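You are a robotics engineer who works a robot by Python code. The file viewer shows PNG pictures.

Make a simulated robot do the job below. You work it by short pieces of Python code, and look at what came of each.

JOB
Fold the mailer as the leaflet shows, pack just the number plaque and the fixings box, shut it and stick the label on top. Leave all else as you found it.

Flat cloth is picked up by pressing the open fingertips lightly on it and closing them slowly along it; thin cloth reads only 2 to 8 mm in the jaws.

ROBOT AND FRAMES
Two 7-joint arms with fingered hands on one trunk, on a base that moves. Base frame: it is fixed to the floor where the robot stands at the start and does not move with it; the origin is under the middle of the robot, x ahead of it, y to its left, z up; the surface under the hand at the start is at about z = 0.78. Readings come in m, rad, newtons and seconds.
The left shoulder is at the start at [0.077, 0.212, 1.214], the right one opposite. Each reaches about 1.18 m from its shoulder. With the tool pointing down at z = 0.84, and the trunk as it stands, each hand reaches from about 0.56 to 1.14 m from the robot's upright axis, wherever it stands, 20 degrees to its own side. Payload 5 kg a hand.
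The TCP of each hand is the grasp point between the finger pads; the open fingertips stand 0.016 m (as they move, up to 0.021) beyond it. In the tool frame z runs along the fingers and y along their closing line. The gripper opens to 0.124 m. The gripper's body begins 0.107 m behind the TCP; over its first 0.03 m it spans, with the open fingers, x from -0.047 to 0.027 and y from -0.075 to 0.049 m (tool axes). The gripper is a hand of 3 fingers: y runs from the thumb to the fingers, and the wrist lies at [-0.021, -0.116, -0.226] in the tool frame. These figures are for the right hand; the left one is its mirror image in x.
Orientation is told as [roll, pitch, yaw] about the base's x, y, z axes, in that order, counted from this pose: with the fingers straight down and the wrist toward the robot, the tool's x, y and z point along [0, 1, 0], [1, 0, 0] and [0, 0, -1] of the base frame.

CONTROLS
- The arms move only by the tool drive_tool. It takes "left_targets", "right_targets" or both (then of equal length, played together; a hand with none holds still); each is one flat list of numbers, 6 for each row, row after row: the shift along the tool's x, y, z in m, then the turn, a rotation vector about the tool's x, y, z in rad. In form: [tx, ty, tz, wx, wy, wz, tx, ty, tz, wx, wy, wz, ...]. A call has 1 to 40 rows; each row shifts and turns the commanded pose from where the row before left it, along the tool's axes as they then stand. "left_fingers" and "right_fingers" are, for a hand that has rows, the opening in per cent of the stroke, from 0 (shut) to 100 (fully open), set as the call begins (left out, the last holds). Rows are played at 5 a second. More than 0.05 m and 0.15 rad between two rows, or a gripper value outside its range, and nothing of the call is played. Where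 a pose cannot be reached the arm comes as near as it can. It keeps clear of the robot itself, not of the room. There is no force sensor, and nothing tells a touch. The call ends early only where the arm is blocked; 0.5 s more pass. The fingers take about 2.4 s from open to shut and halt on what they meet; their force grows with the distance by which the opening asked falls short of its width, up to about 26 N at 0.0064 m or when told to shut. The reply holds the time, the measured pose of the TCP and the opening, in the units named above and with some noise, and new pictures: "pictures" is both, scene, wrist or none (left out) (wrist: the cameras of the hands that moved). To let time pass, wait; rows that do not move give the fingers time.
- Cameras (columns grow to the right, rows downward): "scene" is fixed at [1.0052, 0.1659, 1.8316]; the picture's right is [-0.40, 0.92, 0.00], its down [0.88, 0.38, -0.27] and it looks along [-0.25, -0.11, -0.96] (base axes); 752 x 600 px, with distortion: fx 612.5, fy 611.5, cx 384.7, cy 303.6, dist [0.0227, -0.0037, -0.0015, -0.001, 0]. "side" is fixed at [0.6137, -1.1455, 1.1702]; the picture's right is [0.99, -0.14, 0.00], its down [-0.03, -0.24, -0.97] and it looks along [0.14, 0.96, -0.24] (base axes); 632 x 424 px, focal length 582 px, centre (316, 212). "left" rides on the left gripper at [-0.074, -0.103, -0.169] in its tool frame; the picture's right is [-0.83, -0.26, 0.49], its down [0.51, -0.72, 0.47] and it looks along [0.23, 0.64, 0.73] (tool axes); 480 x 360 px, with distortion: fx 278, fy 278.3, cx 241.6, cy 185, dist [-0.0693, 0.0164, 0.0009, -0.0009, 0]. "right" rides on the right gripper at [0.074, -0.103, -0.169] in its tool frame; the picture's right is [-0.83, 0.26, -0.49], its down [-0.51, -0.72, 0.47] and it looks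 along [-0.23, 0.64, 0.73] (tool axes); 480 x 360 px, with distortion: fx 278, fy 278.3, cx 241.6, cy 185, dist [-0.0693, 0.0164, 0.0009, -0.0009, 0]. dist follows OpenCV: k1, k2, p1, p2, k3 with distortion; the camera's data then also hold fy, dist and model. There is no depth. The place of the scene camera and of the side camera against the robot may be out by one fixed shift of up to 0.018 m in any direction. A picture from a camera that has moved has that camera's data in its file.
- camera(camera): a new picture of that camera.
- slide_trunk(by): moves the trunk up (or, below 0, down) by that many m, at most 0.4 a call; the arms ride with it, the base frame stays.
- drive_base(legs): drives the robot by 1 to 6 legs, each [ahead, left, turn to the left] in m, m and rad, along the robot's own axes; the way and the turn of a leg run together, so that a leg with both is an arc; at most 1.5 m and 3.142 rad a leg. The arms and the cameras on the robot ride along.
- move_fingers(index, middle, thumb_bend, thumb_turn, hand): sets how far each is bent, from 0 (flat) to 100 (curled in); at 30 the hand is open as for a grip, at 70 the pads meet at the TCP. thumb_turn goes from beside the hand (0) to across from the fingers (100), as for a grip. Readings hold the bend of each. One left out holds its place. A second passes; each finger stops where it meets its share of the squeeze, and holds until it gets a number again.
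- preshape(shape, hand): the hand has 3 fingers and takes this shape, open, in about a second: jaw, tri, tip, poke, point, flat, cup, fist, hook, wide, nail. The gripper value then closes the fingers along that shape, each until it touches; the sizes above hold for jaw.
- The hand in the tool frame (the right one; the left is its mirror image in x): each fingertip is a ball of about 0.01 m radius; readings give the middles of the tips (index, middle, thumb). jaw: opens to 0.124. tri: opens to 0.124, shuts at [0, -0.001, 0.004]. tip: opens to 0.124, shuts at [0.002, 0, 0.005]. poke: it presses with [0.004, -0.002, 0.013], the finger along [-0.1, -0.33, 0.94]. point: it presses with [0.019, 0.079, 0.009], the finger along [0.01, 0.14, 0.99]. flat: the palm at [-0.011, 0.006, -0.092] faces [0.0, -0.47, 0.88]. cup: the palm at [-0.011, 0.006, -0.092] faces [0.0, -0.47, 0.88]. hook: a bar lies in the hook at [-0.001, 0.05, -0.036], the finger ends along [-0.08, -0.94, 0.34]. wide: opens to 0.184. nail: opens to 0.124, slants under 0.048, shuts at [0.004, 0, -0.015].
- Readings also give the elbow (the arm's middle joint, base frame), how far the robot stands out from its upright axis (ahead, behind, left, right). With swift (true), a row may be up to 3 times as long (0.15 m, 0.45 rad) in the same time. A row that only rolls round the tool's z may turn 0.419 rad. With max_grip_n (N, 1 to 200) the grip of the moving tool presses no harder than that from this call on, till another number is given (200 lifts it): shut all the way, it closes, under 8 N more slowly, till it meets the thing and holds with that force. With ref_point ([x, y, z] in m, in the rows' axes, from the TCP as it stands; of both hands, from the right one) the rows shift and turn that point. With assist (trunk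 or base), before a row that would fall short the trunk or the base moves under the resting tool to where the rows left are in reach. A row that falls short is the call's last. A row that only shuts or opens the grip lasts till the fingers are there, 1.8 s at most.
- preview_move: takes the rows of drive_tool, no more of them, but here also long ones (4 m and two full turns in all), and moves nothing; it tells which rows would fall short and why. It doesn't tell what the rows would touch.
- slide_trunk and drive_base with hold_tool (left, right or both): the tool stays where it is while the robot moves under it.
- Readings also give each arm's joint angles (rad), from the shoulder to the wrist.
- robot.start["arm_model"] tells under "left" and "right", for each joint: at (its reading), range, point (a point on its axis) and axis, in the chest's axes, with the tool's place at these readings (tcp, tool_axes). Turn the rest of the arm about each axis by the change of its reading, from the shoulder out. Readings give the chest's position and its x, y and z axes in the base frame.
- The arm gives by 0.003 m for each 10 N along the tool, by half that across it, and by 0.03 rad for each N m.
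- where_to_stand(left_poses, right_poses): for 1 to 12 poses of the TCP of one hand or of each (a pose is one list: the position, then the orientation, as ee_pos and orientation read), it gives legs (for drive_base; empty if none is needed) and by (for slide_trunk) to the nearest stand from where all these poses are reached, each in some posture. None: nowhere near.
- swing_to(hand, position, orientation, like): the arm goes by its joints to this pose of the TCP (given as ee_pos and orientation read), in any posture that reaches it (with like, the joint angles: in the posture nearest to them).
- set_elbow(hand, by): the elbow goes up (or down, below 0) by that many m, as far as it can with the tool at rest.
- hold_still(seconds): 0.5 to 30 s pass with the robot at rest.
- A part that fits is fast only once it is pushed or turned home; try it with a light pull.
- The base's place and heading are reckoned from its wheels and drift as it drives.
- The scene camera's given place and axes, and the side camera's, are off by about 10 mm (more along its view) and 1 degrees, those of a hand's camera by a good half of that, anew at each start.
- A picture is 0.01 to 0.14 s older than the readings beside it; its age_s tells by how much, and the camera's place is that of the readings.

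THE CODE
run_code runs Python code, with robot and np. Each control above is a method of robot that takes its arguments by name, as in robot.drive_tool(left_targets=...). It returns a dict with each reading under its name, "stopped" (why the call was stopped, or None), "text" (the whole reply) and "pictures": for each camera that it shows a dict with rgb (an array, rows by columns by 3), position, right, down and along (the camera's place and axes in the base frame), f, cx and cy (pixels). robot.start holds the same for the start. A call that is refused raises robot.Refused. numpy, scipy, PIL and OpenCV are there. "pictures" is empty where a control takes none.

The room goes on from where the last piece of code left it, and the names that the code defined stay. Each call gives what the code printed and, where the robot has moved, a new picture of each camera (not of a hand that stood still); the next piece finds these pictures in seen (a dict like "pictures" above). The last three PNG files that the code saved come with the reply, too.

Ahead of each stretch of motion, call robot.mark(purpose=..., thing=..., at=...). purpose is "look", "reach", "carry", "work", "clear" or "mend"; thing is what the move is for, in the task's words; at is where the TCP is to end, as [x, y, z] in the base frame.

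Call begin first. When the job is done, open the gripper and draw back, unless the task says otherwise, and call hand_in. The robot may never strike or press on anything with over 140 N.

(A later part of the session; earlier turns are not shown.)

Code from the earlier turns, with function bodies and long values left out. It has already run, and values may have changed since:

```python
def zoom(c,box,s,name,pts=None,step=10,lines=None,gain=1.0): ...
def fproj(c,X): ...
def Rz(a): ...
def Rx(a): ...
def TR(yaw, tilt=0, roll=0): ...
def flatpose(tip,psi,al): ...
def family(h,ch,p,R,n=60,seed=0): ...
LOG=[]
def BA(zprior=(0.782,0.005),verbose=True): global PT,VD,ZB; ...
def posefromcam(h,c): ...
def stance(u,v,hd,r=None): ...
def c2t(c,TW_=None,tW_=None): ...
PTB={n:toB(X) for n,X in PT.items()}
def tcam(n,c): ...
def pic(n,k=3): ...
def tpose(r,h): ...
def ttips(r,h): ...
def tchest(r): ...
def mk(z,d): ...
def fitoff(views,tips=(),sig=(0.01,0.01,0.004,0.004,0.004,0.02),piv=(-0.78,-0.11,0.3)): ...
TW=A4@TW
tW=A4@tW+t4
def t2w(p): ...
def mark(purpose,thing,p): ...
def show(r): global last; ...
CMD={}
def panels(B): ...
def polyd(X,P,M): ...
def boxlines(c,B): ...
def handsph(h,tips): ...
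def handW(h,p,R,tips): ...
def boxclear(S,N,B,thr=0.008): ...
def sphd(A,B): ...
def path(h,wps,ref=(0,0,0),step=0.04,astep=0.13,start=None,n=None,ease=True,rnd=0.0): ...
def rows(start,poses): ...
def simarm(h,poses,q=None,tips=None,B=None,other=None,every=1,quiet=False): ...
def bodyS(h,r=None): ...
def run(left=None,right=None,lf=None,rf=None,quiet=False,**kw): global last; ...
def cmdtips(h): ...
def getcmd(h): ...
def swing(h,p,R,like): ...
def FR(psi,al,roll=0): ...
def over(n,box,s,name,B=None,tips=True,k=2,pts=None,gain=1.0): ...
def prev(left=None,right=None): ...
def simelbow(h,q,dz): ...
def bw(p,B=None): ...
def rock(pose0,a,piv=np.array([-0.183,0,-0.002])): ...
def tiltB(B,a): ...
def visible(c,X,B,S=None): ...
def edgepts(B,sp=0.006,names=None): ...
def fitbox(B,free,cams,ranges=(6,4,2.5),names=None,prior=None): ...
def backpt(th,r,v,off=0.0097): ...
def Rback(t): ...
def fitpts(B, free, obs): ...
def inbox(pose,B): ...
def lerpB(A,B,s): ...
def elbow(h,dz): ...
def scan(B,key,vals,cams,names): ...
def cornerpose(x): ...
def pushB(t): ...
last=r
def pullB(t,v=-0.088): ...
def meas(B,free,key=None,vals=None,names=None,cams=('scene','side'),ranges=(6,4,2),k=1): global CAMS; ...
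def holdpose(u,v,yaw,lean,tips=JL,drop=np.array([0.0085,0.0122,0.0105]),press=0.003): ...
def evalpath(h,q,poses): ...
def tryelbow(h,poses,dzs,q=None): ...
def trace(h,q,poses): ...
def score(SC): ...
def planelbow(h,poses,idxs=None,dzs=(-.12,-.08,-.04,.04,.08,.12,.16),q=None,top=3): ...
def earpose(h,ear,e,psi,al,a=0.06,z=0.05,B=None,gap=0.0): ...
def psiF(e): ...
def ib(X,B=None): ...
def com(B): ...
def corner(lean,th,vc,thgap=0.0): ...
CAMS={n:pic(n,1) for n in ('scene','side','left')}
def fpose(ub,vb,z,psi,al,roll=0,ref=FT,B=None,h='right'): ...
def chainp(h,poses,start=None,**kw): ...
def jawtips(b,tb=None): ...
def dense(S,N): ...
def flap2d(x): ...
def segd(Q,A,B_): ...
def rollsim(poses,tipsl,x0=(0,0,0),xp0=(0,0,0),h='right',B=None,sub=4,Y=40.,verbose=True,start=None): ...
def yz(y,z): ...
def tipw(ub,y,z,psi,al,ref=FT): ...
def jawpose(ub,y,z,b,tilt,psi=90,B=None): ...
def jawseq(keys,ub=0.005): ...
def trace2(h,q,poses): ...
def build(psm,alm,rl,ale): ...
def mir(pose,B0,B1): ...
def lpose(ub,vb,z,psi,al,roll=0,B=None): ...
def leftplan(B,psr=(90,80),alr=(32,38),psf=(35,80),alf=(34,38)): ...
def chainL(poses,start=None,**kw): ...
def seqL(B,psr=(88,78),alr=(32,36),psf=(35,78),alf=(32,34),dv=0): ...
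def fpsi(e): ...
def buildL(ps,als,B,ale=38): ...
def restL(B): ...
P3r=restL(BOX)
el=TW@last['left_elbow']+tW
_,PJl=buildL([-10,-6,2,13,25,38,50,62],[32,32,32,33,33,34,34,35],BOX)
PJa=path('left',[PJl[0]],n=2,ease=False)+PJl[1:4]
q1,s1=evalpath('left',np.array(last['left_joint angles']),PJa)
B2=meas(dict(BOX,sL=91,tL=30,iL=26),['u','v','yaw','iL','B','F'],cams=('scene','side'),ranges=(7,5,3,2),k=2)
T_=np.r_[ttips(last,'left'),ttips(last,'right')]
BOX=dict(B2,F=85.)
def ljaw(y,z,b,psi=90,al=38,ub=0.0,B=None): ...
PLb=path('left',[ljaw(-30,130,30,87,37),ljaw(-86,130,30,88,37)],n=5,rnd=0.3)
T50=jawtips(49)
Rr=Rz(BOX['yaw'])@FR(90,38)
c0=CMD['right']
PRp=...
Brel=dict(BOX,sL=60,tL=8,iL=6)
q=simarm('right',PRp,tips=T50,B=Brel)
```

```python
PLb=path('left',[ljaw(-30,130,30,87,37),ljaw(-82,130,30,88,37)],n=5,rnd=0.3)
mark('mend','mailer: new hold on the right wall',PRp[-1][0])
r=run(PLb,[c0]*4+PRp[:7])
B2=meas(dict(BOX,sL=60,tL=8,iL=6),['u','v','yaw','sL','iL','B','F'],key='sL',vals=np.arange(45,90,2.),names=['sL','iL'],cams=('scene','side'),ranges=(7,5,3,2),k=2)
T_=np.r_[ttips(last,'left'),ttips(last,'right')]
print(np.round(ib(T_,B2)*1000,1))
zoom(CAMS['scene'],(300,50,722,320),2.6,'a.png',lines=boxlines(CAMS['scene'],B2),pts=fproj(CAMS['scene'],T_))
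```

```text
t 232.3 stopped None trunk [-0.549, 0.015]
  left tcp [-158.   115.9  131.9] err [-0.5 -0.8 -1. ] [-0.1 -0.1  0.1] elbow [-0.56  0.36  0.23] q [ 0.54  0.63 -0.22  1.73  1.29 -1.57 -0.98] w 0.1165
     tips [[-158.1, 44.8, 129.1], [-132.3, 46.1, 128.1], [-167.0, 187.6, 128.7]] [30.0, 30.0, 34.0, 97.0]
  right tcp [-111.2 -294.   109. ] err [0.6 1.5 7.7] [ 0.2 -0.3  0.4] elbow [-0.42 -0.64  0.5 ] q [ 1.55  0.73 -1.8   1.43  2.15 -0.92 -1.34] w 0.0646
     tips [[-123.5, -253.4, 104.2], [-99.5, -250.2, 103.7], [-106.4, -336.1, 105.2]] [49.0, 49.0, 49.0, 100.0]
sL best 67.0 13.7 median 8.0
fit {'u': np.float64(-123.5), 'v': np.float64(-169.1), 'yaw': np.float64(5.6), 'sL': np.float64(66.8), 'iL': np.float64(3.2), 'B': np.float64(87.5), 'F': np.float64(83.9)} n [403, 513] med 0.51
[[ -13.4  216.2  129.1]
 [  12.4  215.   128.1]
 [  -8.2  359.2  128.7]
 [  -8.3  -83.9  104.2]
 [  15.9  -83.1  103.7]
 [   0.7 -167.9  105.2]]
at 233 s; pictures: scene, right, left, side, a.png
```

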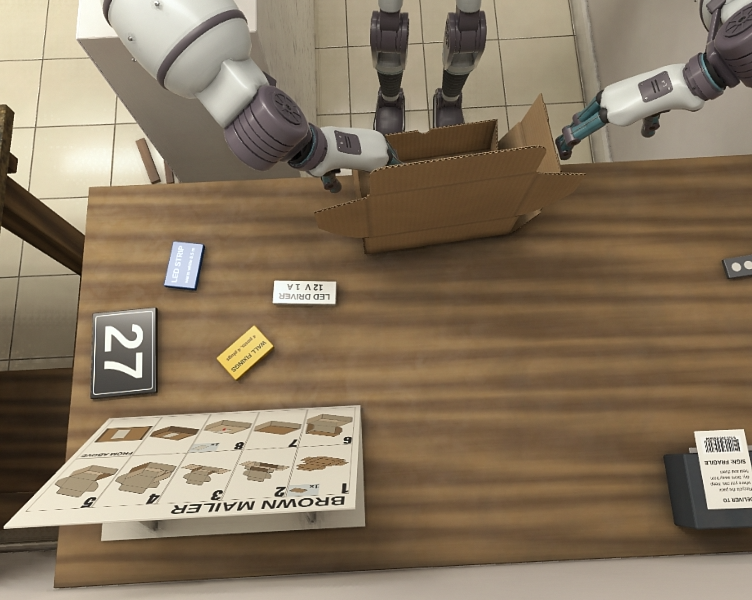

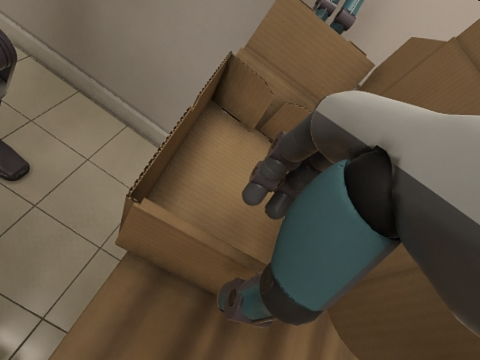

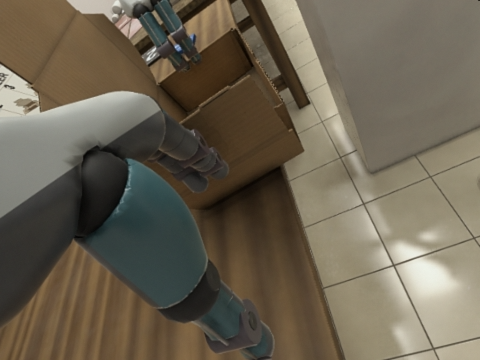

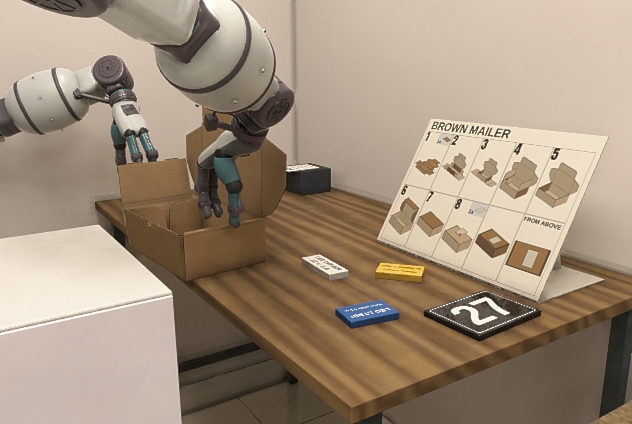

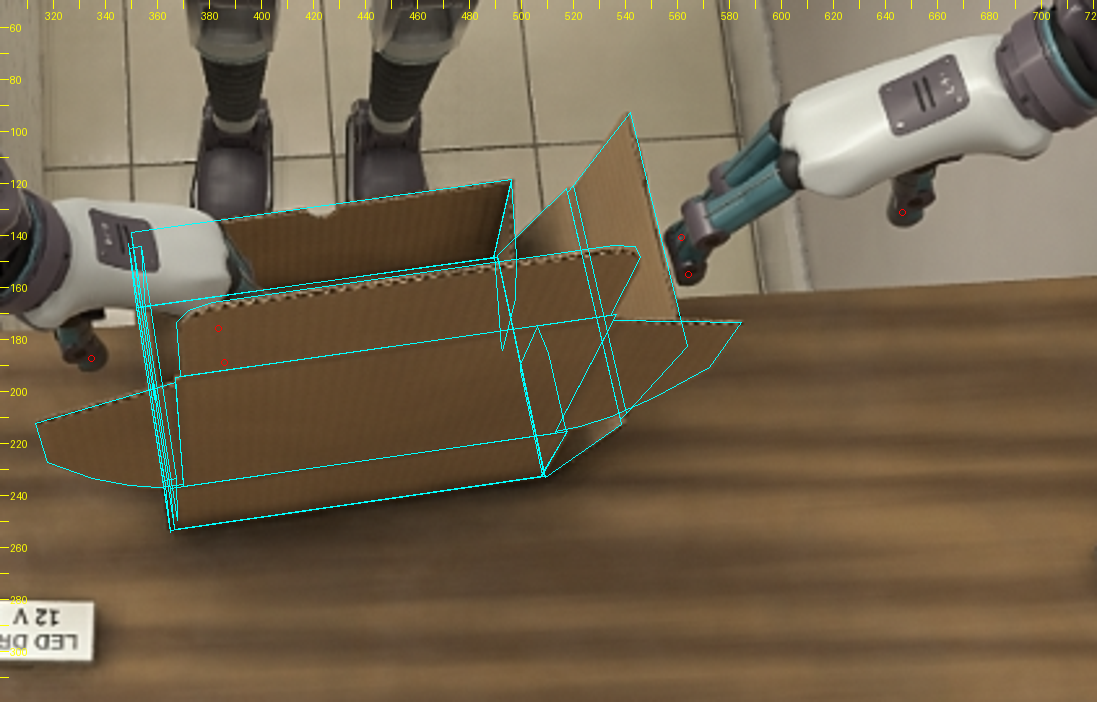

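```python
BOX=dict(B2)
CMD['right']=getcmd('right');print(np.round((tpose(last,'right')[0]-CMD['right'][0])*1000,1))
Rr=Rz(BOX['yaw'])@FR(90,38)
tg=bw([0.002,-0.1315,0.052])
PRp=path('right',[(tg+[0,0,0.03],Rr),(tg,Rr)],n=4)
mark('reach','mailer: right side wall (hold)',tg)
r=run(None,PRp+[PRp[-1]]*3,rf=0,max_grip_n=200)
print(np.round(ib(ttips(last,'right'),BOX)*1000,1))
```

```text
[-0.8  0.1  0.7]
t 237.7 stopped None trunk [-0.549, 0.015]
  left tcp [-157.8  116.   132. ] err [-0.2 -0.7 -0.9] [-0.2  0.   0.1] elbow [-0.56  0.36  0.23] q [ 0.54  0.63 -0.22  1.73  1.29 -1.57 -0.98] w 0.1165
     tips [[-157.8, 44.9, 129.2], [-132.0, 46.2, 128.2], [-166.7, 187.7, 128.8]] [30.0, 30.0, 34.0, 97.0]
  right tcp [-106.5 -299.1   53.1] err [2.1 0.7 1.1] [-0. -0.  0.] elbow [-0.41 -0.62  0.47] q [ 1.48  0.69 -1.8   1.34  2.16 -0.9  -1.42] w 0.0213
     tips [[-115.7, -283.6, 48.5], [-91.8, -277.3, 47.9], [-104.7, -322.7, 49.0]] [66.0, 63.0, 62.0, 100.0]
[[  -3.4 -114.7   48.5]
 [  21.  -110.8   47.9]
 [   3.7 -154.7   49. ]]
at 238 s; pictures: scene, right, side
```

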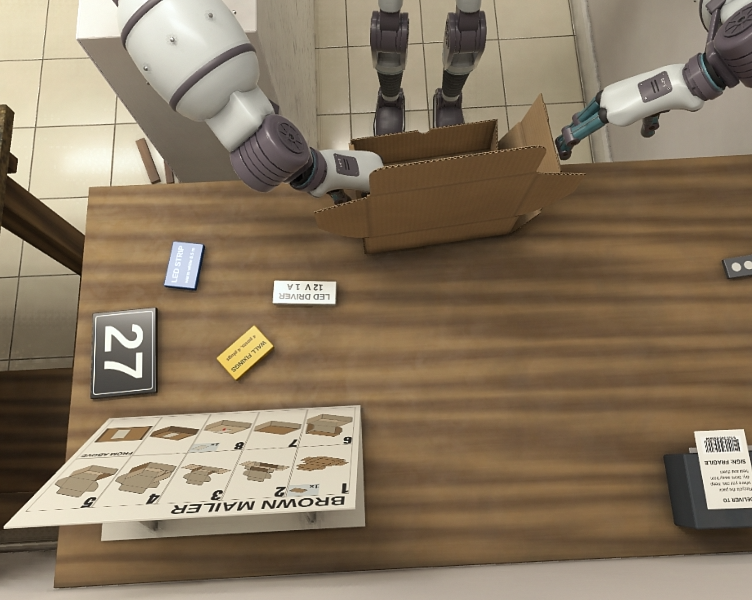

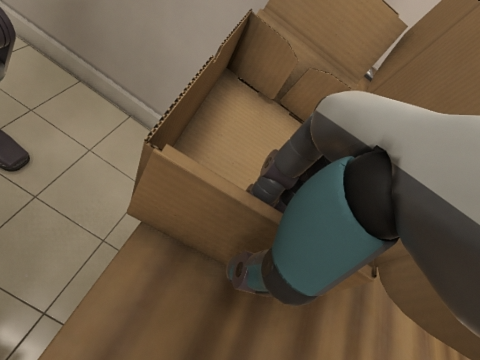

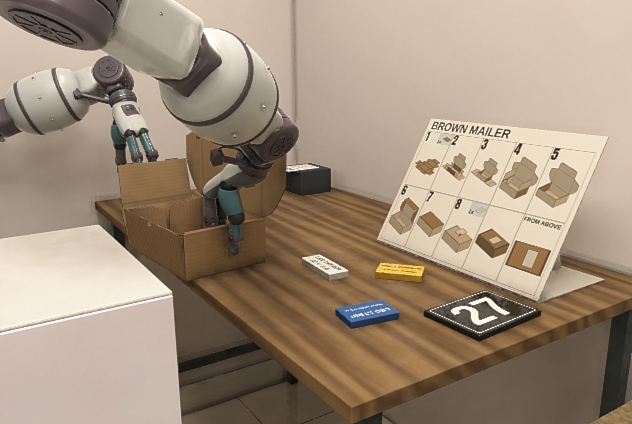

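```python
show(robot.hold_still(seconds=1.0))
B2=meas(BOX,['u','v','yaw'],cams=('scene','side'),ranges=(4,2),k=1);BOX=dict(B2)
KL=[(-68,138),(-45,147),(-20,152),(4,152),(26,146),(44,134),(55,119)]
PJa=[ljaw(y,z,30) for y,z in KL]
o=rollsim([CMD['left']]+PJa,[jawtips(30)]*8,x0=(67,8,3),xp0=(60,4,3),h='left')
print(evalpath('left',np.array(last['left_joint angles']),PJa)[1])
if last['right_gripper_width']<0.018 and prev(PJa,None):
    mark('work','mailer: left inner flap, roll over and lock',ljaw(17,37,69)[0])
    r=run(PJa,None)
    B2=meas(dict(BOX,sL=90,tL=38,iL=33),['u','v','yaw','iL','B','F'],cams=('scene','side'),ranges=(7,5,3,2),k=1)
    T_=np.r_[ttips(last,'left'),ttips(last,'right')]
    print(np.round(ib(T_,B2)*1000,1))
    zoom(CAMS['scene'],(300,50,722,320),2.6,'a.png',lines=boxlines(CAMS['scene'],B2),pts=fproj(CAMS['scene'],T_))
```

```text
t 240.8 stopped None trunk [-0.549, 0.015]
  left tcp [-157.8  116.   132. ] err [-0.2 -0.7 -0.9] [-0.2  0.   0.1] elbow [-0.56  0.36  0.23] q [ 0.54  0.63 -0.22  1.73  1.29 -1.57 -0.98] w 0.1165
     tips [[-157.8, 44.9, 129.2], [-132.0, 46.2, 128.2], [-166.7, 187.7, 128.8]] [30.0, 30.0, 34.0, 97.0]
  right tcp [-106.7 -299.2   52.7] err [1.9 0.6 0.7] [0.1 0.1 0.1] elbow [-0.41 -0.62  0.47] q [ 1.48  0.69 -1.8   1.34  2.16 -0.9  -1.42] w 0.0056
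     tips [[-116.9, -288.8, 49.3], [-90.7, -286.0, 47.2], [-105.5, -313.1, 49.9]] [70.0, 69.0, 68.0, 100.0]
fit {'u': np.float64(-123.1), 'v': np.float64(-169.4), 'yaw': np.float64(5.6)} n [433, 480] med 0.52
0 [63.  6.  5.] phi 74 tip [-67. 167.] ['mid@i r88 u12 0.1N']
1 [67.  8.  6.] phi 81 tip [-50. 172.] ['mid@i r89 u12 0.2N']
2 [60.  4.  3.] phi 67 tip [-81. 161.] []
3 [60.  4.  3.] phi 67 tip [-81. 161.] []
4 [60.  4.  3.] phi 67 tip [-81. 161.] []
5 [60.  4.  3.] phi 67 tip [-81. 161.] []
6 [60.  4.  3.] phi 67 tip [-81. 161.] []
7 [62.  5.  4.] phi 70 tip [-74. 164.] ['thb@i r95 u-7 0.1N']
clear 45 lim 0.40 err 0 j6 1.55 dq 0.04 el [-0.51  0.28  0.21]
['every row is in reach']
t 244.2 stopped None trunk [-0.549, 0.015]
  left tcp [-140.9  -22.2  122.4] err [ 0.1 -0.8 -0.8] [-0.2 -0.   0.1] elbow [-0.51  0.28  0.21] q [ 0.65  0.46 -0.4   1.71  1.14 -1.54 -0.86] w 0.1157
     tips [[-143.0, -94.1, 118.3], [-119.0, -91.2, 117.6], [-147.5, 49.8, 120.5]] [30.0, 31.0, 34.0, 97.0]
  right tcp [-106.8 -299.5   52.7] err [1.9 0.2 0.7] [0.1 0.1 0.1] elbow [-0.41 -0.62  0.47] q [ 1.48  0.69 -1.8   1.34  2.16 -0.9  -1.42] w 0.0056
     tips [[-117.0, -289.1, 49.3], [-92.7, -286.9, 48.0], [-105.6, -313.4, 49.9]] [70.0, 69.0, 68.0, 100.0]
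fit {'u': np.float64(-122.7), 'v': np.float64(-170.9), 'yaw': np.float64(5.3), 'iL': np.float64(38.9), 'B': np.float64(87.3), 'F': np.float64(86.7)} n [333, 481] med 0.54
[[ -13.3   78.4  118.3]
 [  10.9   79.1  117.6]
 [  -4.5  222.1  120.5]
 [  -5.1 -118.2   49.3]
 [  19.3 -118.3   48. ]
 [   4.  -143.4   49.9]]
at 245 s; pictures: scene, right, left, side, a.png
```

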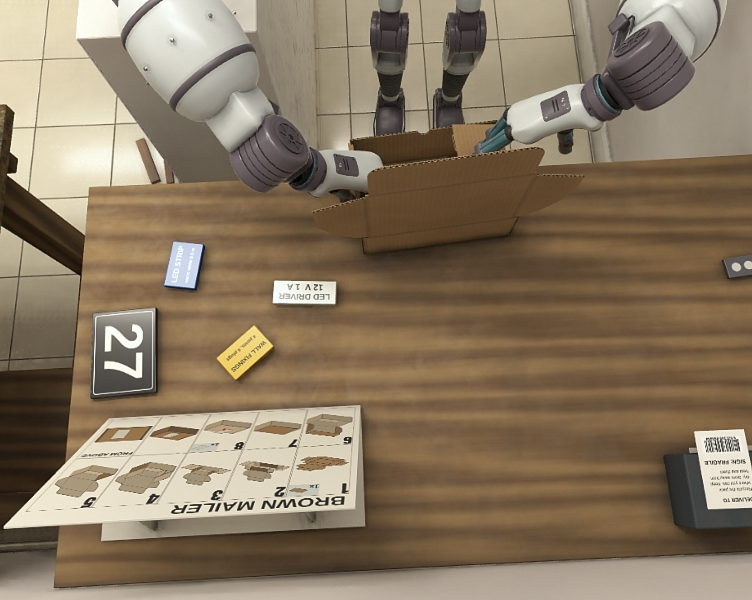

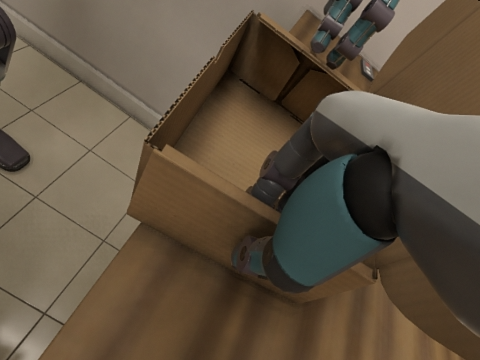

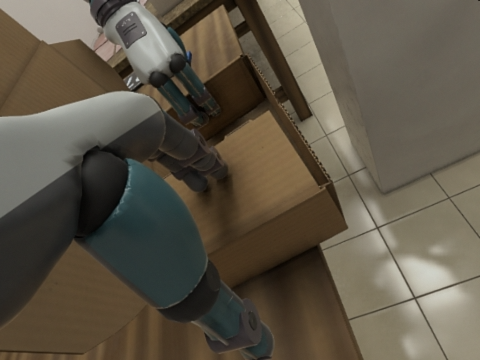

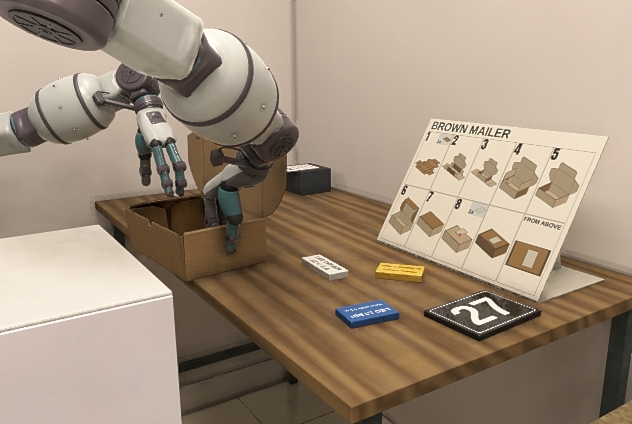

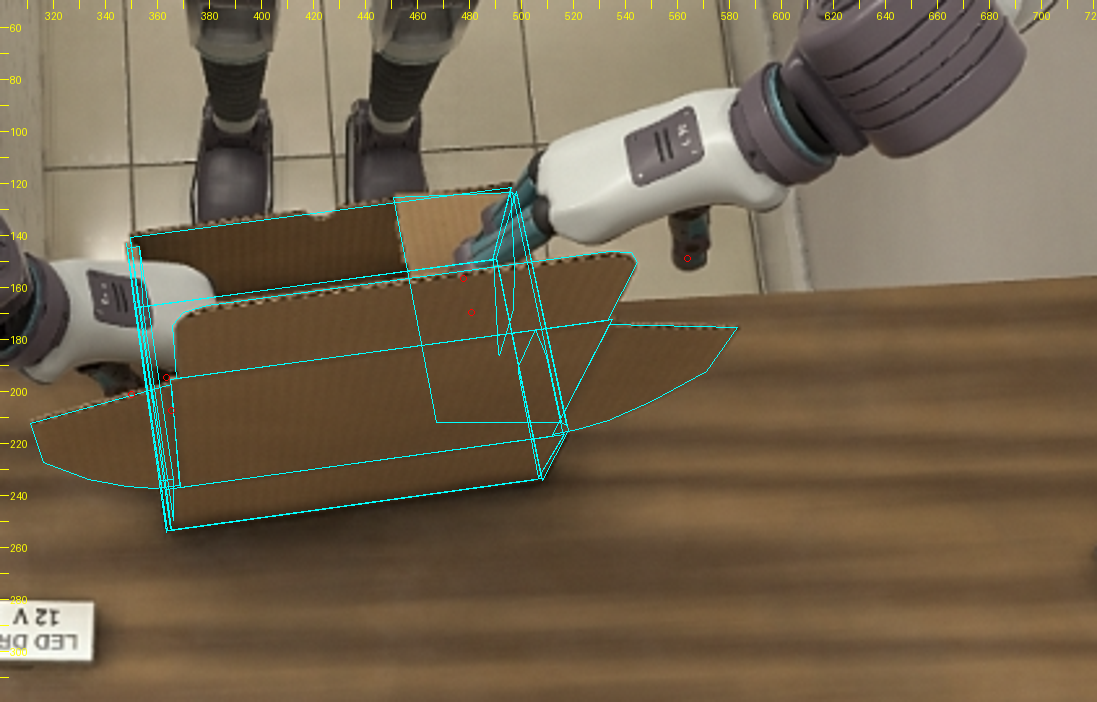

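```python
BOX=dict(B2)
K2=[(60,104,33),(63,91,37),(63,79,41),(60,67,45),(55,57,49)]
PJb=[ljaw(*k) for k in K2]
K3=[(49,50,53),(41,44,57),(32,40,61),(24,38,65),(15,37,68)]
PJc=[ljaw(*k) for k in K3];PJc+=[PJc[-1]]*2
print([np.round(132.7-ib(p,BOX)[1]*1000,1) for p,R in PJb+PJc])
print(evalpath('left',np.array(last['left_joint angles']),PJb+PJc)[1])
if prev(PJb+PJc,None):
    r=run(PJb,None,lf=52,max_grip_n=200)
    T_=ib(ttips(last,'left'),BOX)*1000;print(np.round(np.c_[T_[:,0],132.7-T_[:,1],T_[:,2]],1))
    c=pic('right',1);zoom(c,(200,0,400,150),5,'a.png',gain=1.7)
```

```text
[np.float64(-6.7), np.float64(2.5), np.float64(8.7), np.float64(11.9), np.float64(13.1), np.float64(13.2), np.float64(11.3), np.float64(8.3), np.float64(6.4), np.float64(2.0), np.float64(2.0), np.float64(2.0)]
clear 125 lim 0.48 err 0 j6 1.44 dq 0.03 el [-0.52  0.26  0.19]
['every row is in reach']
t 248.2 stopped None trunk [-0.549, 0.015]
  left tcp [-139.4  -53.    62.6] err [-2.  -0.9  0.8] [-0.2 -0.  -0.1] elbow [-0.51  0.26  0.2 ] q [ 0.63  0.41 -0.45  1.62  1.09 -1.46 -0.92] w 0.0699
     tips [[-144.0, -97.3, 58.1], [-119.6, -97.6, 58.1], [-143.6, -8.0, 58.2]] [48.0, 46.0, 48.0, 100.0]
  right tcp [-106.9 -299.2   52.8] err [1.7 0.6 0.8] [0.1 0.1 0.1] elbow [-0.41 -0.62  0.47] q [ 1.48  0.69 -1.8   1.34  2.16 -0.9  -1.42] w 0.0056
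     tips [[-116.6, -288.4, 48.4], [-92.8, -286.6, 48.1], [-105.7, -313.1, 50.0]] [70.0, 69.0, 68.0, 100.0]
[[-14.5  57.5  58.1]
 [  9.8  59.9  58.1]
 [ -5.9 -31.4  58.2]]
at 248 s; pictures: scene, left, side, a.png
```

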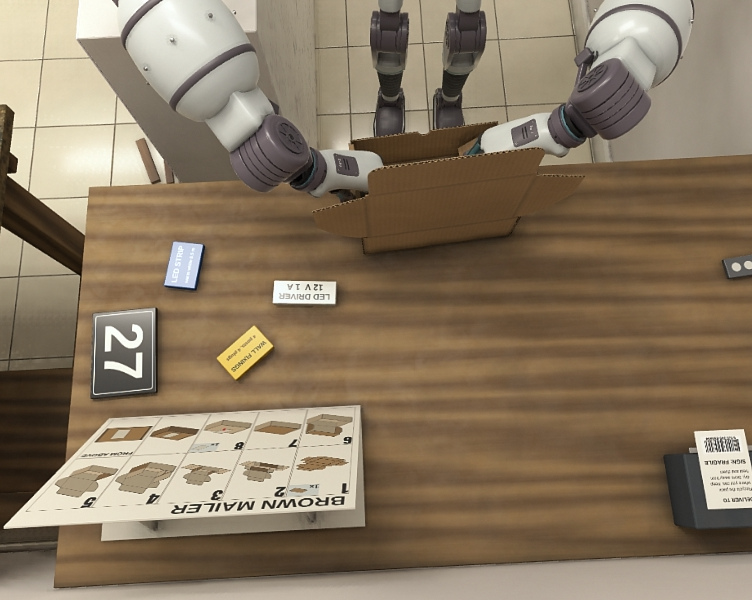

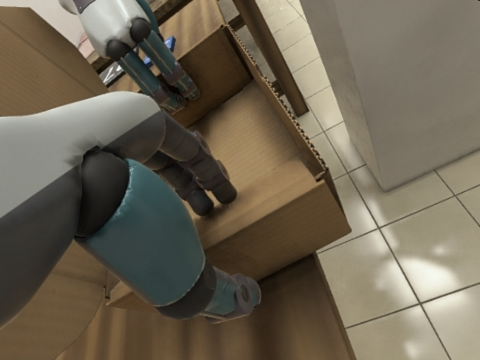

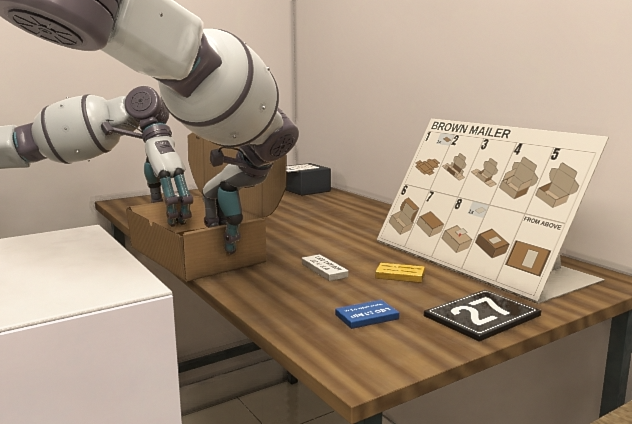

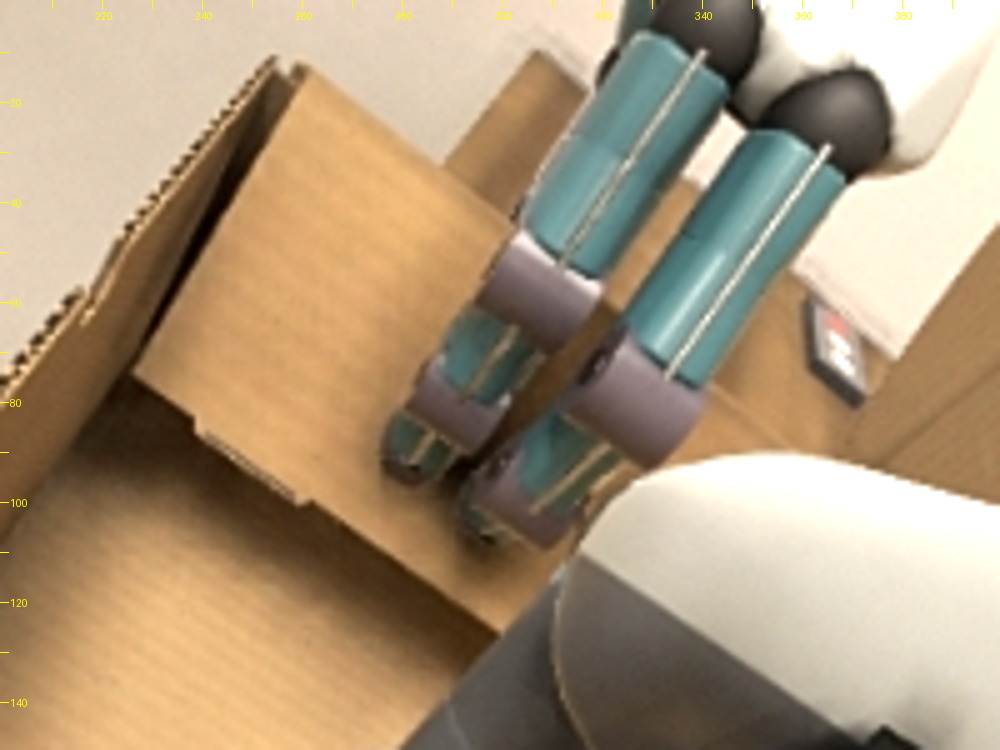

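```python
K3=[(48,50,53),(39,44,57),(30,40,61),(21,38,65),(12.5,37,68)]
PJc=[ljaw(*k) for k in K3];PJc+=[PJc[-1]]*2
r=run(PJc,None,lf=0,max_grip_n=200)
for k in range(4):
    if last['left_gripper_width']<0.015: break
    r=robot.hold_still(seconds=1.5);last=r;LOG.append({k:v for k,v in r.items() if k!='pictures'})
    print(r['clock'],r['left_gripper_width'],r['left_bend'],np.round((tpose(r,'left')[0]-CMD['left'][0])*1000,1),np.round((tpose(r,'right')[0]-CMD['right'][0])*1000,1))
T_=ib(ttips(last,'left'),BOX)*1000;print(np.round(np.c_[T_[:,0],132.7-T_[:,1],T_[:,2]],1))
c=pic('right',3);zoom(c,(200,0,400,150),5,'a.png',gain=1.9)
```

```text
t 250.4 stopped None trunk [-0.549, 0.015]
  left tcp [-139.8  -39.4   41. ] err [-1.  -0.8 -1. ] [-0.1 -0.1 -0.1] elbow [-0.53  0.26  0.2 ] q [ 0.6   0.41 -0.44  1.6   1.08 -1.44 -0.97] w 0.0508
     tips [[-144.7, -83.7, 35.4], [-120.7, -80.7, 37.1], [-142.1, -12.8, 37.3]] [49.0, 49.0, 60.0, 100.0]
  right tcp [-106.9 -299.    52.7] err [1.7 0.8 0.7] [0.1 0.1 0.1] elbow [-0.41 -0.62  0.47] q [ 1.48  0.69 -1.8   1.34  2.16 -0.9  -1.42] w 0.0057
     tips [[-116.6, -288.2, 48.3], [-92.8, -286.4, 48.0], [-105.8, -312.8, 49.9]] [70.0, 69.0, 68.0, 100.0]
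252.1 0.0382 [49.0, 49.0, 68.0, 100.0] [-0.9 -0.8 -0.9] [1.7 0.8 0.7]
253.7 0.0293 [55.0, 55.0, 72.0, 100.0] [-0.8  0.8 -1.2] [ 1.6 -3.6 -0.3]
255.3 0.0283 [55.0, 55.0, 72.0, 100.0] [-0.7  1.  -1.3] [ 1.7 -3.7 -0.3]
256.9 0.0257 [57.0, 57.0, 73.0, 100.0] [-0.7  1.3 -1.4] [ 1.7 -4.  -0.3]
[[-13.5  28.6  36.1]
 [  9.9  29.   36.8]
 [ -4.6  -6.9  38.2]]
at 257 s; pictures: scene, left, side, a.png
```

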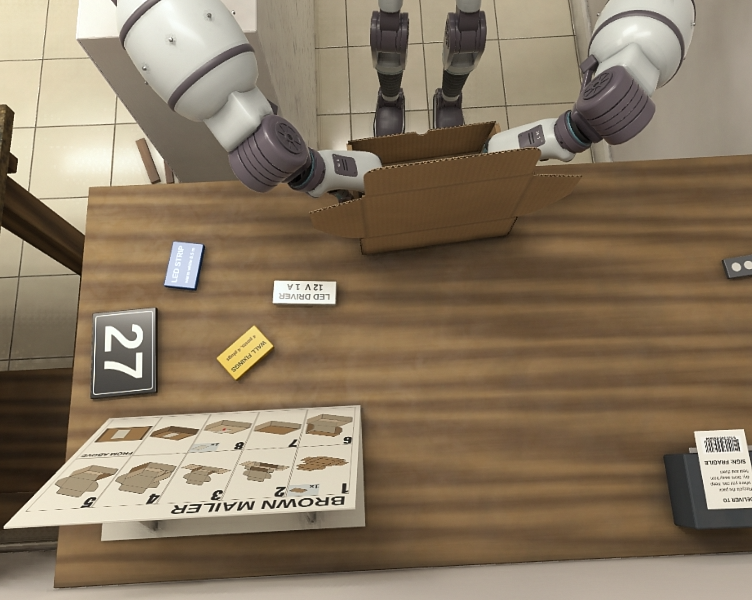

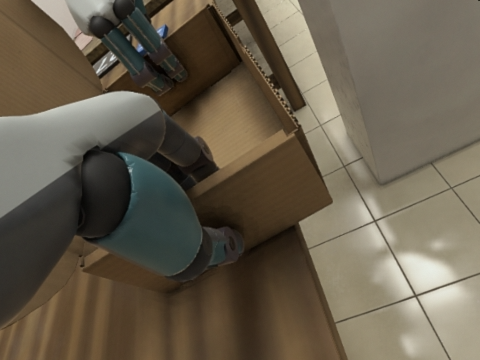

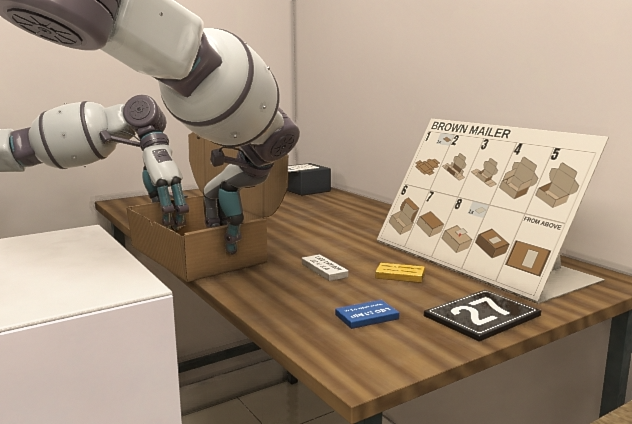

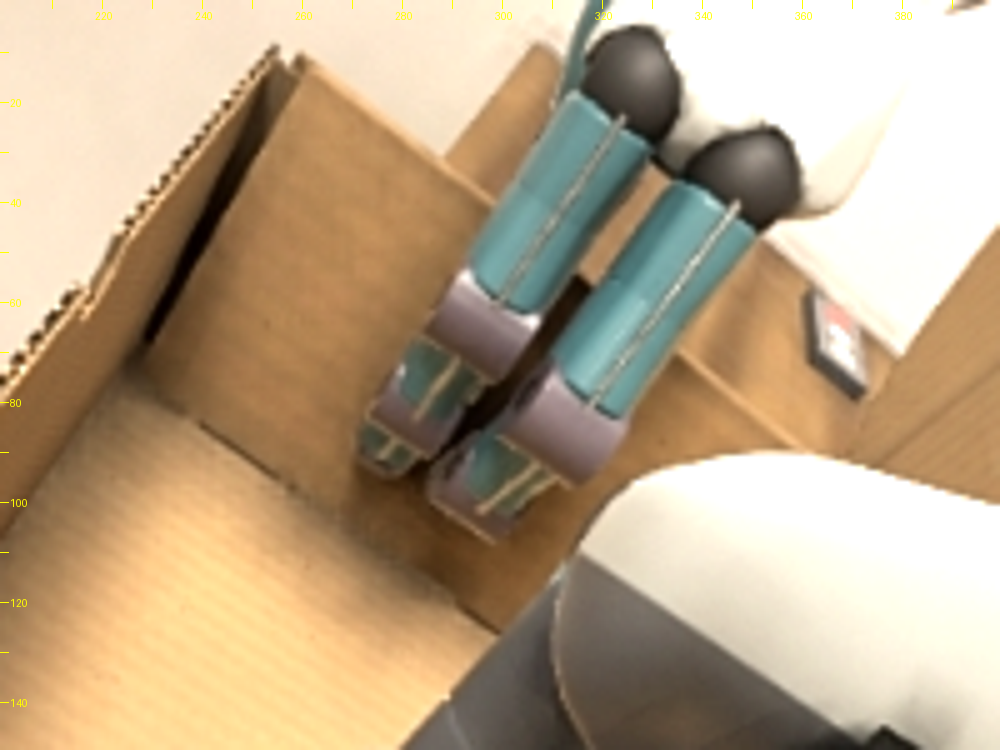

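```python
c0=CMD['left'];d=Rz(BOX['yaw'])@np.array([0,0.009,0.0])
mark('work','mailer: left inner flap, lock tabs',c0[0]+d)
r=run([(c0[0]+d*a,c0[1]) for a in(0.4,0.8,1,1)],None)
c=pic('right',3)
B2=meas(dict(BOX,sL=90,tL=90,iL=91.5,eFL=90,eBL=90),['u','v','yaw','B','F'],cams=('scene','side'),ranges=(6,4,2),k=1)
L=[fproj(c,np.array([bw([u,0.127,0.0],B2) for u in us])) for us in((-0.064,-0.028),(0.028,0.064))]
zoom(c,(200,30,340,150),7,'a.png',gain=1.9,pts=np.concatenate(L))
T_=ib(ttips(last,'left'),B2)*1000;print(np.round(np.c_[T_[:,0],132.7-T_[:,1],T_[:,2]],1))
```

```text
t 258.9 stopped None trunk [-0.549, 0.015]
  left tcp [-139.7  -29.2   40.7] err [-0.1  0.4 -1.3] [ 0.1 -0.1  0.1] elbow [-0.53  0.27  0.19] q [ 0.6   0.43 -0.43  1.6   1.09 -1.44 -0.98] w 0.0147
     tips [[-146.2, -55.3, 36.4], [-121.3, -52.8, 37.7], [-139.4, -29.9, 38.1]] [61.0, 61.0, 70.0, 100.0]
  right tcp [-107.4 -301.5   52.2] err [ 1.3 -1.8  0.2] [-0.   0.1  0. ] elbow [-0.41 -0.62  0.47] q [ 1.48  0.69 -1.8   1.34  2.16 -0.9  -1.42] w 0.0056
     tips [[-117.0, -290.7, 47.8], [-93.3, -289.0, 47.5], [-106.2, -315.4, 49.4]] [70.0, 70.0, 68.0, 100.0]
fit {'u': np.float64(-121.9), 'v': np.float64(-172.7), 'yaw': np.float64(5.0), 'B': np.float64(87.5), 'F': np.float64(87.7)} n [343, 389] med 0.54
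[[-13.9  13.6  36.4]
 [ 11.1  13.3  37.7]
 [ -4.9 -11.1  38.1]]
at 259 s; pictures: scene, left, side, a.png
```

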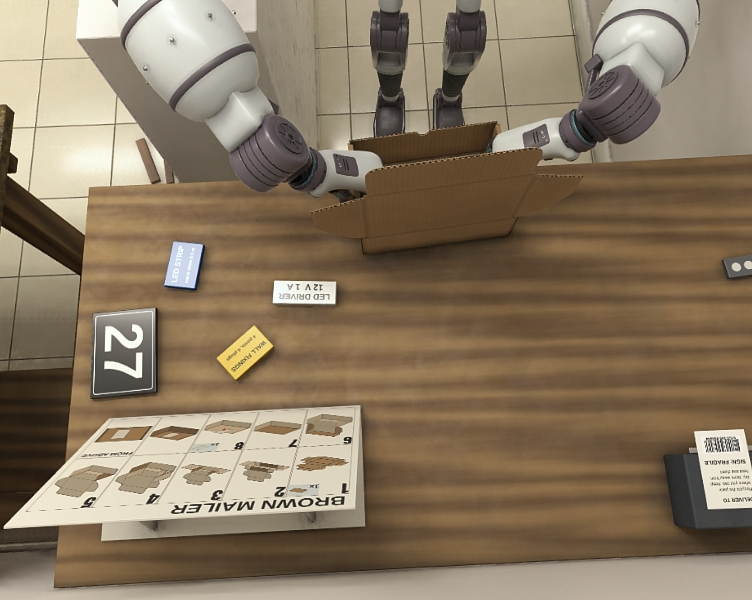

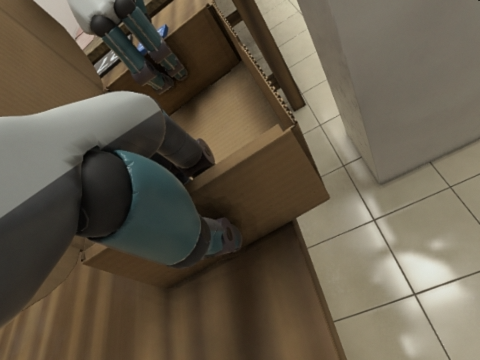

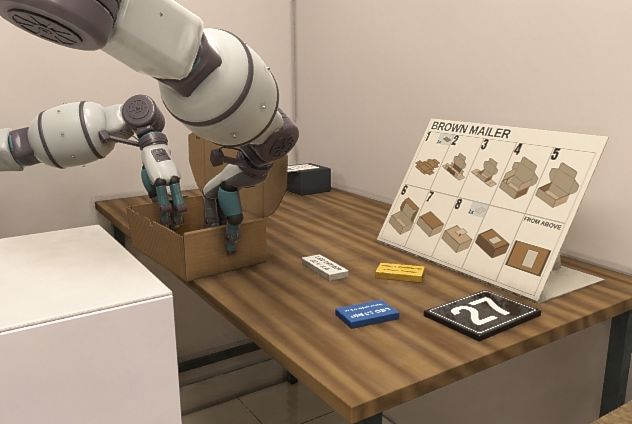

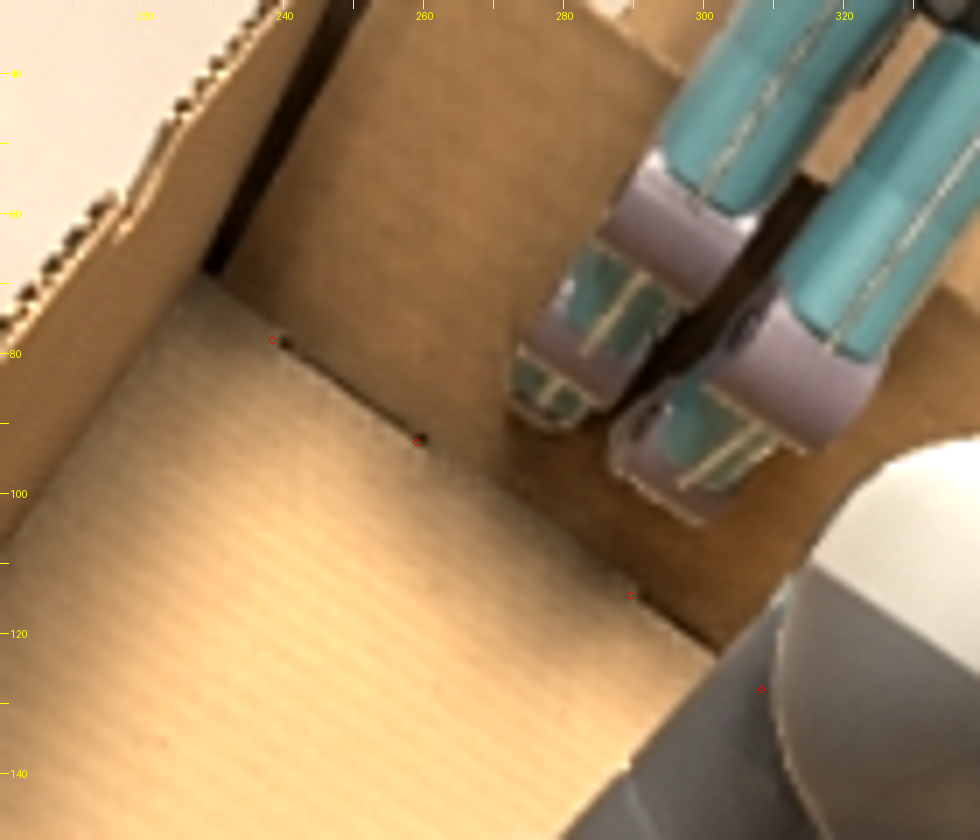

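```python
BOX=dict(B2)
print('start base in table',tW,np.degrees(np.arctan2(TW[1,0],TW[0,0])))
print(robot.start['chest position'],robot.start['chest axes'],robot.start['stands out'],robot.start['trunk travel left (down, up)'])
print(last['chest position'],last['chest axes'],last['stands out'])
ch=tchest(last);print(ch)
print(PTB)
poses={'plaque-90':('right',np.array([0.135,-0.714,0.012]),TR(-87.5)),'plaque+90':('right',np.array([0.135,-0.714,0.012]),TR(92.5)),
 'fix40':('right',np.array([0.147,-0.505,0.014]),TR(40)),'fix-50':('right',np.array([0.147,-0.505,0.014]),TR(-50)),
 'label30':('left',np.array([0.328,0.242,0.0725]),TR(0,60)),'labelinv':('left',np.array([0.328,0.242,0.0725]),Rx(180)@TR(0,90))}
for du in(0.0,0.10,0.16,0.22):
    c2=(ch[0]+np.array([du,-0.065*du,0]),ch[1])
    for k,(h,p,R) in poses.items():
        Fm=[f for f in family(h,c2,p,R,n=24) if f[1]>0.15]
        best=max(Fm,key=lambda f:min(f[0][0],0.05)+0.02*f[1]) if Fm else None
        print(du,k,len(Fm),(round(best[0][0]*1000),best[0][1],np.round(best[3],2),np.round(best[2],1)) if best else None)
```

```text
start base in table [-0.608  0.022 -0.782] -25.41636448967323
[0.059, 0.0002, 1.2229] [[0.8739, 0.0, -0.4861], [0.0, 1.0, 0.0], [0.4861, 0.0, 0.8739]] [0.723, 0.268, 0.581, 0.612] [-0.409, 0.155]
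[-0.097, -0.1941, 1.3691] [[0.9125, 0.3673, -0.1801], [-0.3734, 0.9277, -0.0001], [0.1671, 0.0673, 0.9836]] [0.782, 0.26, 0.486, 0.577]
(array([-0.779, -0.112,  0.587]), array([[ 0.982,  0.061,  0.18 ],
       [-0.06 ,  0.998, -0.011],
       [-0.18 , -0.   ,  0.984]]))
{'bBL': array([0.089, 0.131, 0.   ]), 'bBR': array([ 0.089, -0.131, -0.   ]), 'bFL': array([-0.089,  0.131,  0.   ]), 'bFR': array([-0.089, -0.131, -0.   ]), 'dr0': array([ 0.02 , -0.456,  0.011]), 'dr1': array([ 0.028, -0.346,  0.011]), 'dr2': array([ 0.07 , -0.349,  0.011]), 'dr3': array([ 0.062, -0.458,  0.011]), 'eRB': array([ 0.156, -0.213, -0.   ]), 'eRF': array([-0.156, -0.211,  0.   ]), 'fx0': array([ 0.1  , -0.49 ,  0.011]), 'fx1': array([ 0.139, -0.457,  0.011]), 'fx2': array([ 0.194, -0.521,  0.011]), 'fx3': array([ 0.155, -0.555,  0.011]), 'iLB': array([ 0.082,  0.316, -0.   ]), 'iLF': array([-0.08 ,  0.315,  0.   ]), 'iRB': array([ 0.081, -0.315,  0.   ]), 'iRF': array([-0.08 , -0.314,  0.   ]), 'lBR': array([ 0.177, -0.123, -0.   ]), 'lFR': array([ 0.344, -0.123, -0.   ]), 'lbFL': array([0.44 , 0.281, 0.072]), 'lbFR': array([0.435, 0.203, 0.073]), 'lbNL': array([0.321, 0.28 , 0.073]), 'lbNR': array([0.32 , 0.203, 0.072]), 'lfL': array([ 0.247, -0.313,  0.003]), 'lfR': array([ 0.247, -0.733,  0.004]), 'pl0': array([ 0.063, -0.772,  0.007]), 'pl1': array([ 0.058, -0.663,  0.007]), 'pl2': array([ 0.206, -0.656,  0.007]), 'pl3': array([ 0.212, -0.765,  0.007]), 'sLB0': array([0.029, 0.127, 0.   ]), 'sLB1': array([ 0.064,  0.128, -0.   ]), 'sLF0': array([-0.063,  0.127,  0.   ]), 'sLF1': array([-0.028,  0.128, -0.   ]), 'sRB0': array([ 0.028, -0.127,  0.   ]), 'sRB1': array([ 0.064, -0.127,  0.   ]), 'sRF0': array([-0.064, -0.127,  0.   ]), 'sRF1': array([-0.028, -0.127,  0.   ]), 'st0': array([-0.063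, -0.636,  0.01 ]), 'st1': array([-0.055, -0.582,  0.01 ]), 'st2': array([ 0.028, -0.595,  0.01 ]), 'st3': array([ 0.019, -0.65 ,  0.01 ]), 'tabR': array([-0.184, -0.801, -0.003]), 'wL0': array([0.25 , 0.202, 0.   ]), 'wL1': array([0.31 , 0.201, 0.001]), 'wR0': array([ 0.249, -0.202, -0.   ]), 'wR1': array([ 0.309, -0.201, -0.   ])}
0.0 plaque-90 0 None
0.0 plaque+90 0 None
0.0 fix40 0 None
0.0 fix-50 14 (142, 'driver', array([-0.35, -0.47,  0.41]), array([ 1.4,  0.3, -1.6,  0.6,  0.8, -1. ,  1.4]))
0.0 label30 0 None
0.0 labelinv 0 None
0.1 plaque-90 13 (85, 'cab', array([-0.32, -0.5 ,  0.31]), array([ 1. ,  0.3, -0.2,  0.6, -0.3, -1.4,  1.4]))
0.1 plaque+90 0 None
0.1 fix40 12 (95, 'cab', array([-0.36, -0.59,  0.33]), array([ 1. ,  0.6, -0.8,  0.9,  1.4, -0.9, -0.8]))
0.1 fix-50 8 (142, 'driver', array([-0.31, -0.6 ,  0.42]), array([ 1.3,  0.6, -1.6,  1.1,  0.7, -1.1,  1.7]))
0.1 label30 10 (27, 'table', array([-0.32,  0.27,  0.28]), array([ 0.9,  0.5, -0.8,  0.7,  1.1,  0.5, -0.2]))
0.1 labelinv 13 (73, 'wallL', array([-0.29,  0.33,  0.37]), array([ 1.2,  0.6, -1.4,  0.9,  0.5, -0.4, -2.2]))
0.16 plaque-90 12 (138, 'lf2', array([-0.31, -0.65,  0.38]), array([ 1.2,  0.7, -1.3,  1. ,  0.6, -1.4,  1.9]))
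0.16 plaque+90 0 None
0.16 fix40 11 (82, 'cab', array([-0.36, -0.64,  0.31]), array([ 0.9,  0.7, -0.8,  1.2,  1.3, -0.9, -0.7]))
0.16 fix-50 5 (142, 'driver', array([-0.28, -0.65,  0.42]), array([ 1.3,  0.7, -1.6,  1.4,  0.6, -1.2,  1.8]))
0.16 label30 12 (27, 'table', array([-0.33,  0.32,  0.25]), array([ 0.7,  0.6, -0.7,  1. ,  1.3,  0.5, -0.4]))
0.16 labelinv 9 (53, 'wallL', array([-0.31,  0.35,  0.29]), array([ 0.8,  0.7, -0.8,  1.2,  0.4, -0.6, -2.4]))
0.22 plaque-90 11 (137, 'lf2', array([-0.29, -0.7 ,  0.39]), array([ 1.1,  0.9, -1.3,  1.2,  0.6, -1.5,  2. ]))
0.22 plaque+90 0 None
0.22 fix40 9 (82, 'cab', array([-0.36, -0.68,  0.31]), array([ 0.8,  0.8, -0.8,  1.4,  1.3, -0.9, -0.6]))
0.22 fix-50 6 (142, 'driver', array([-0.26, -0.68,  0.43]), array([ 1.3,  0.8, -1.7,  1.6,  0.6, -1.3,  1.9]))
0.22 label30 12 (27, 'table', array([-0.33,  0.35,  0.23]), array([ 0.6,  0.7, -0.6,  1.2,  1.4,  0.5, -0.6]))
0.22 labelinv 8 (104, 'table', array([-0.3 ,  0.05,  0.16]), array([ 0.6, -0.1,  0.5,  1.4,  0.2, -0.9,  2.6]))
at 259 s; pictures: none, as the robot has not moved
```

```python
B0=meas(BOX,['u','v','yaw','B','F','lid'],cams=('scene','side'),ranges=(4,2),k=3);BOX=dict(B0)
REL={h:(ib(CMD[h][0],BOX),Rz(-BOX['yaw'])@CMD[h][1]) for h in('left','right')}
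RELm={h:ib(tpose(last,h)[0],BOX) for h in('left','right')}
print(REL,RELm)
BN=dict(BOX,u=-0.135,v=-0.118,yaw=0.0)
ss=[0.0,0.15,0.45,0.8,1]
PB={h:[(inbox(REL[h],lerpB(BOX,BN,s))[0]+[0,0,min(0.007,0.004*(i+1))],inbox(REL[h],lerpB(BOX,BN,s))[1]) for i,s in enumerate(ss)] for h in REL}
for h in PB: print(evalpath(h,np.array(last[h+'_joint angles']),PB[h])[1])
prev(PB['left'],PB['right'])
```

```text
fit {'u': np.float64(-122.0), 'v': np.float64(-172.6), 'yaw': np.float64(5.0), 'B': np.float64(87.0), 'F': np.float64(87.8), 'lid': np.float64(2.0)} n [345, 389] med 0.56
{'left': (array([-0.005,  0.144,  0.042]), array([[ 1.   ,  0.004,  0.   ],
       [ 0.004, -1.   , -0.   ],
       [ 0.   , -0.   , -1.   ]])), 'right': (array([ 0.002, -0.128,  0.052]), array([[-1.  , -0.01, -0.  ],
       [-0.01,  1.  , -0.  ],
       [ 0.  ,  0.  , -1.  ]]))} {'left': array([-0.005,  0.144,  0.041]), 'right': array([ 0.003, -0.13 ,  0.052])}
clear 100 lim 0.50 err 0 j6 1.45 dq 0.05 el [-0.53  0.3   0.21]
clear 165 lim 0.70 err 0 j6 0.75 dq 0.08 el [-0.41 -0.62  0.48]
['every row is in reach']
at 259 s; pictures: scene, side
```

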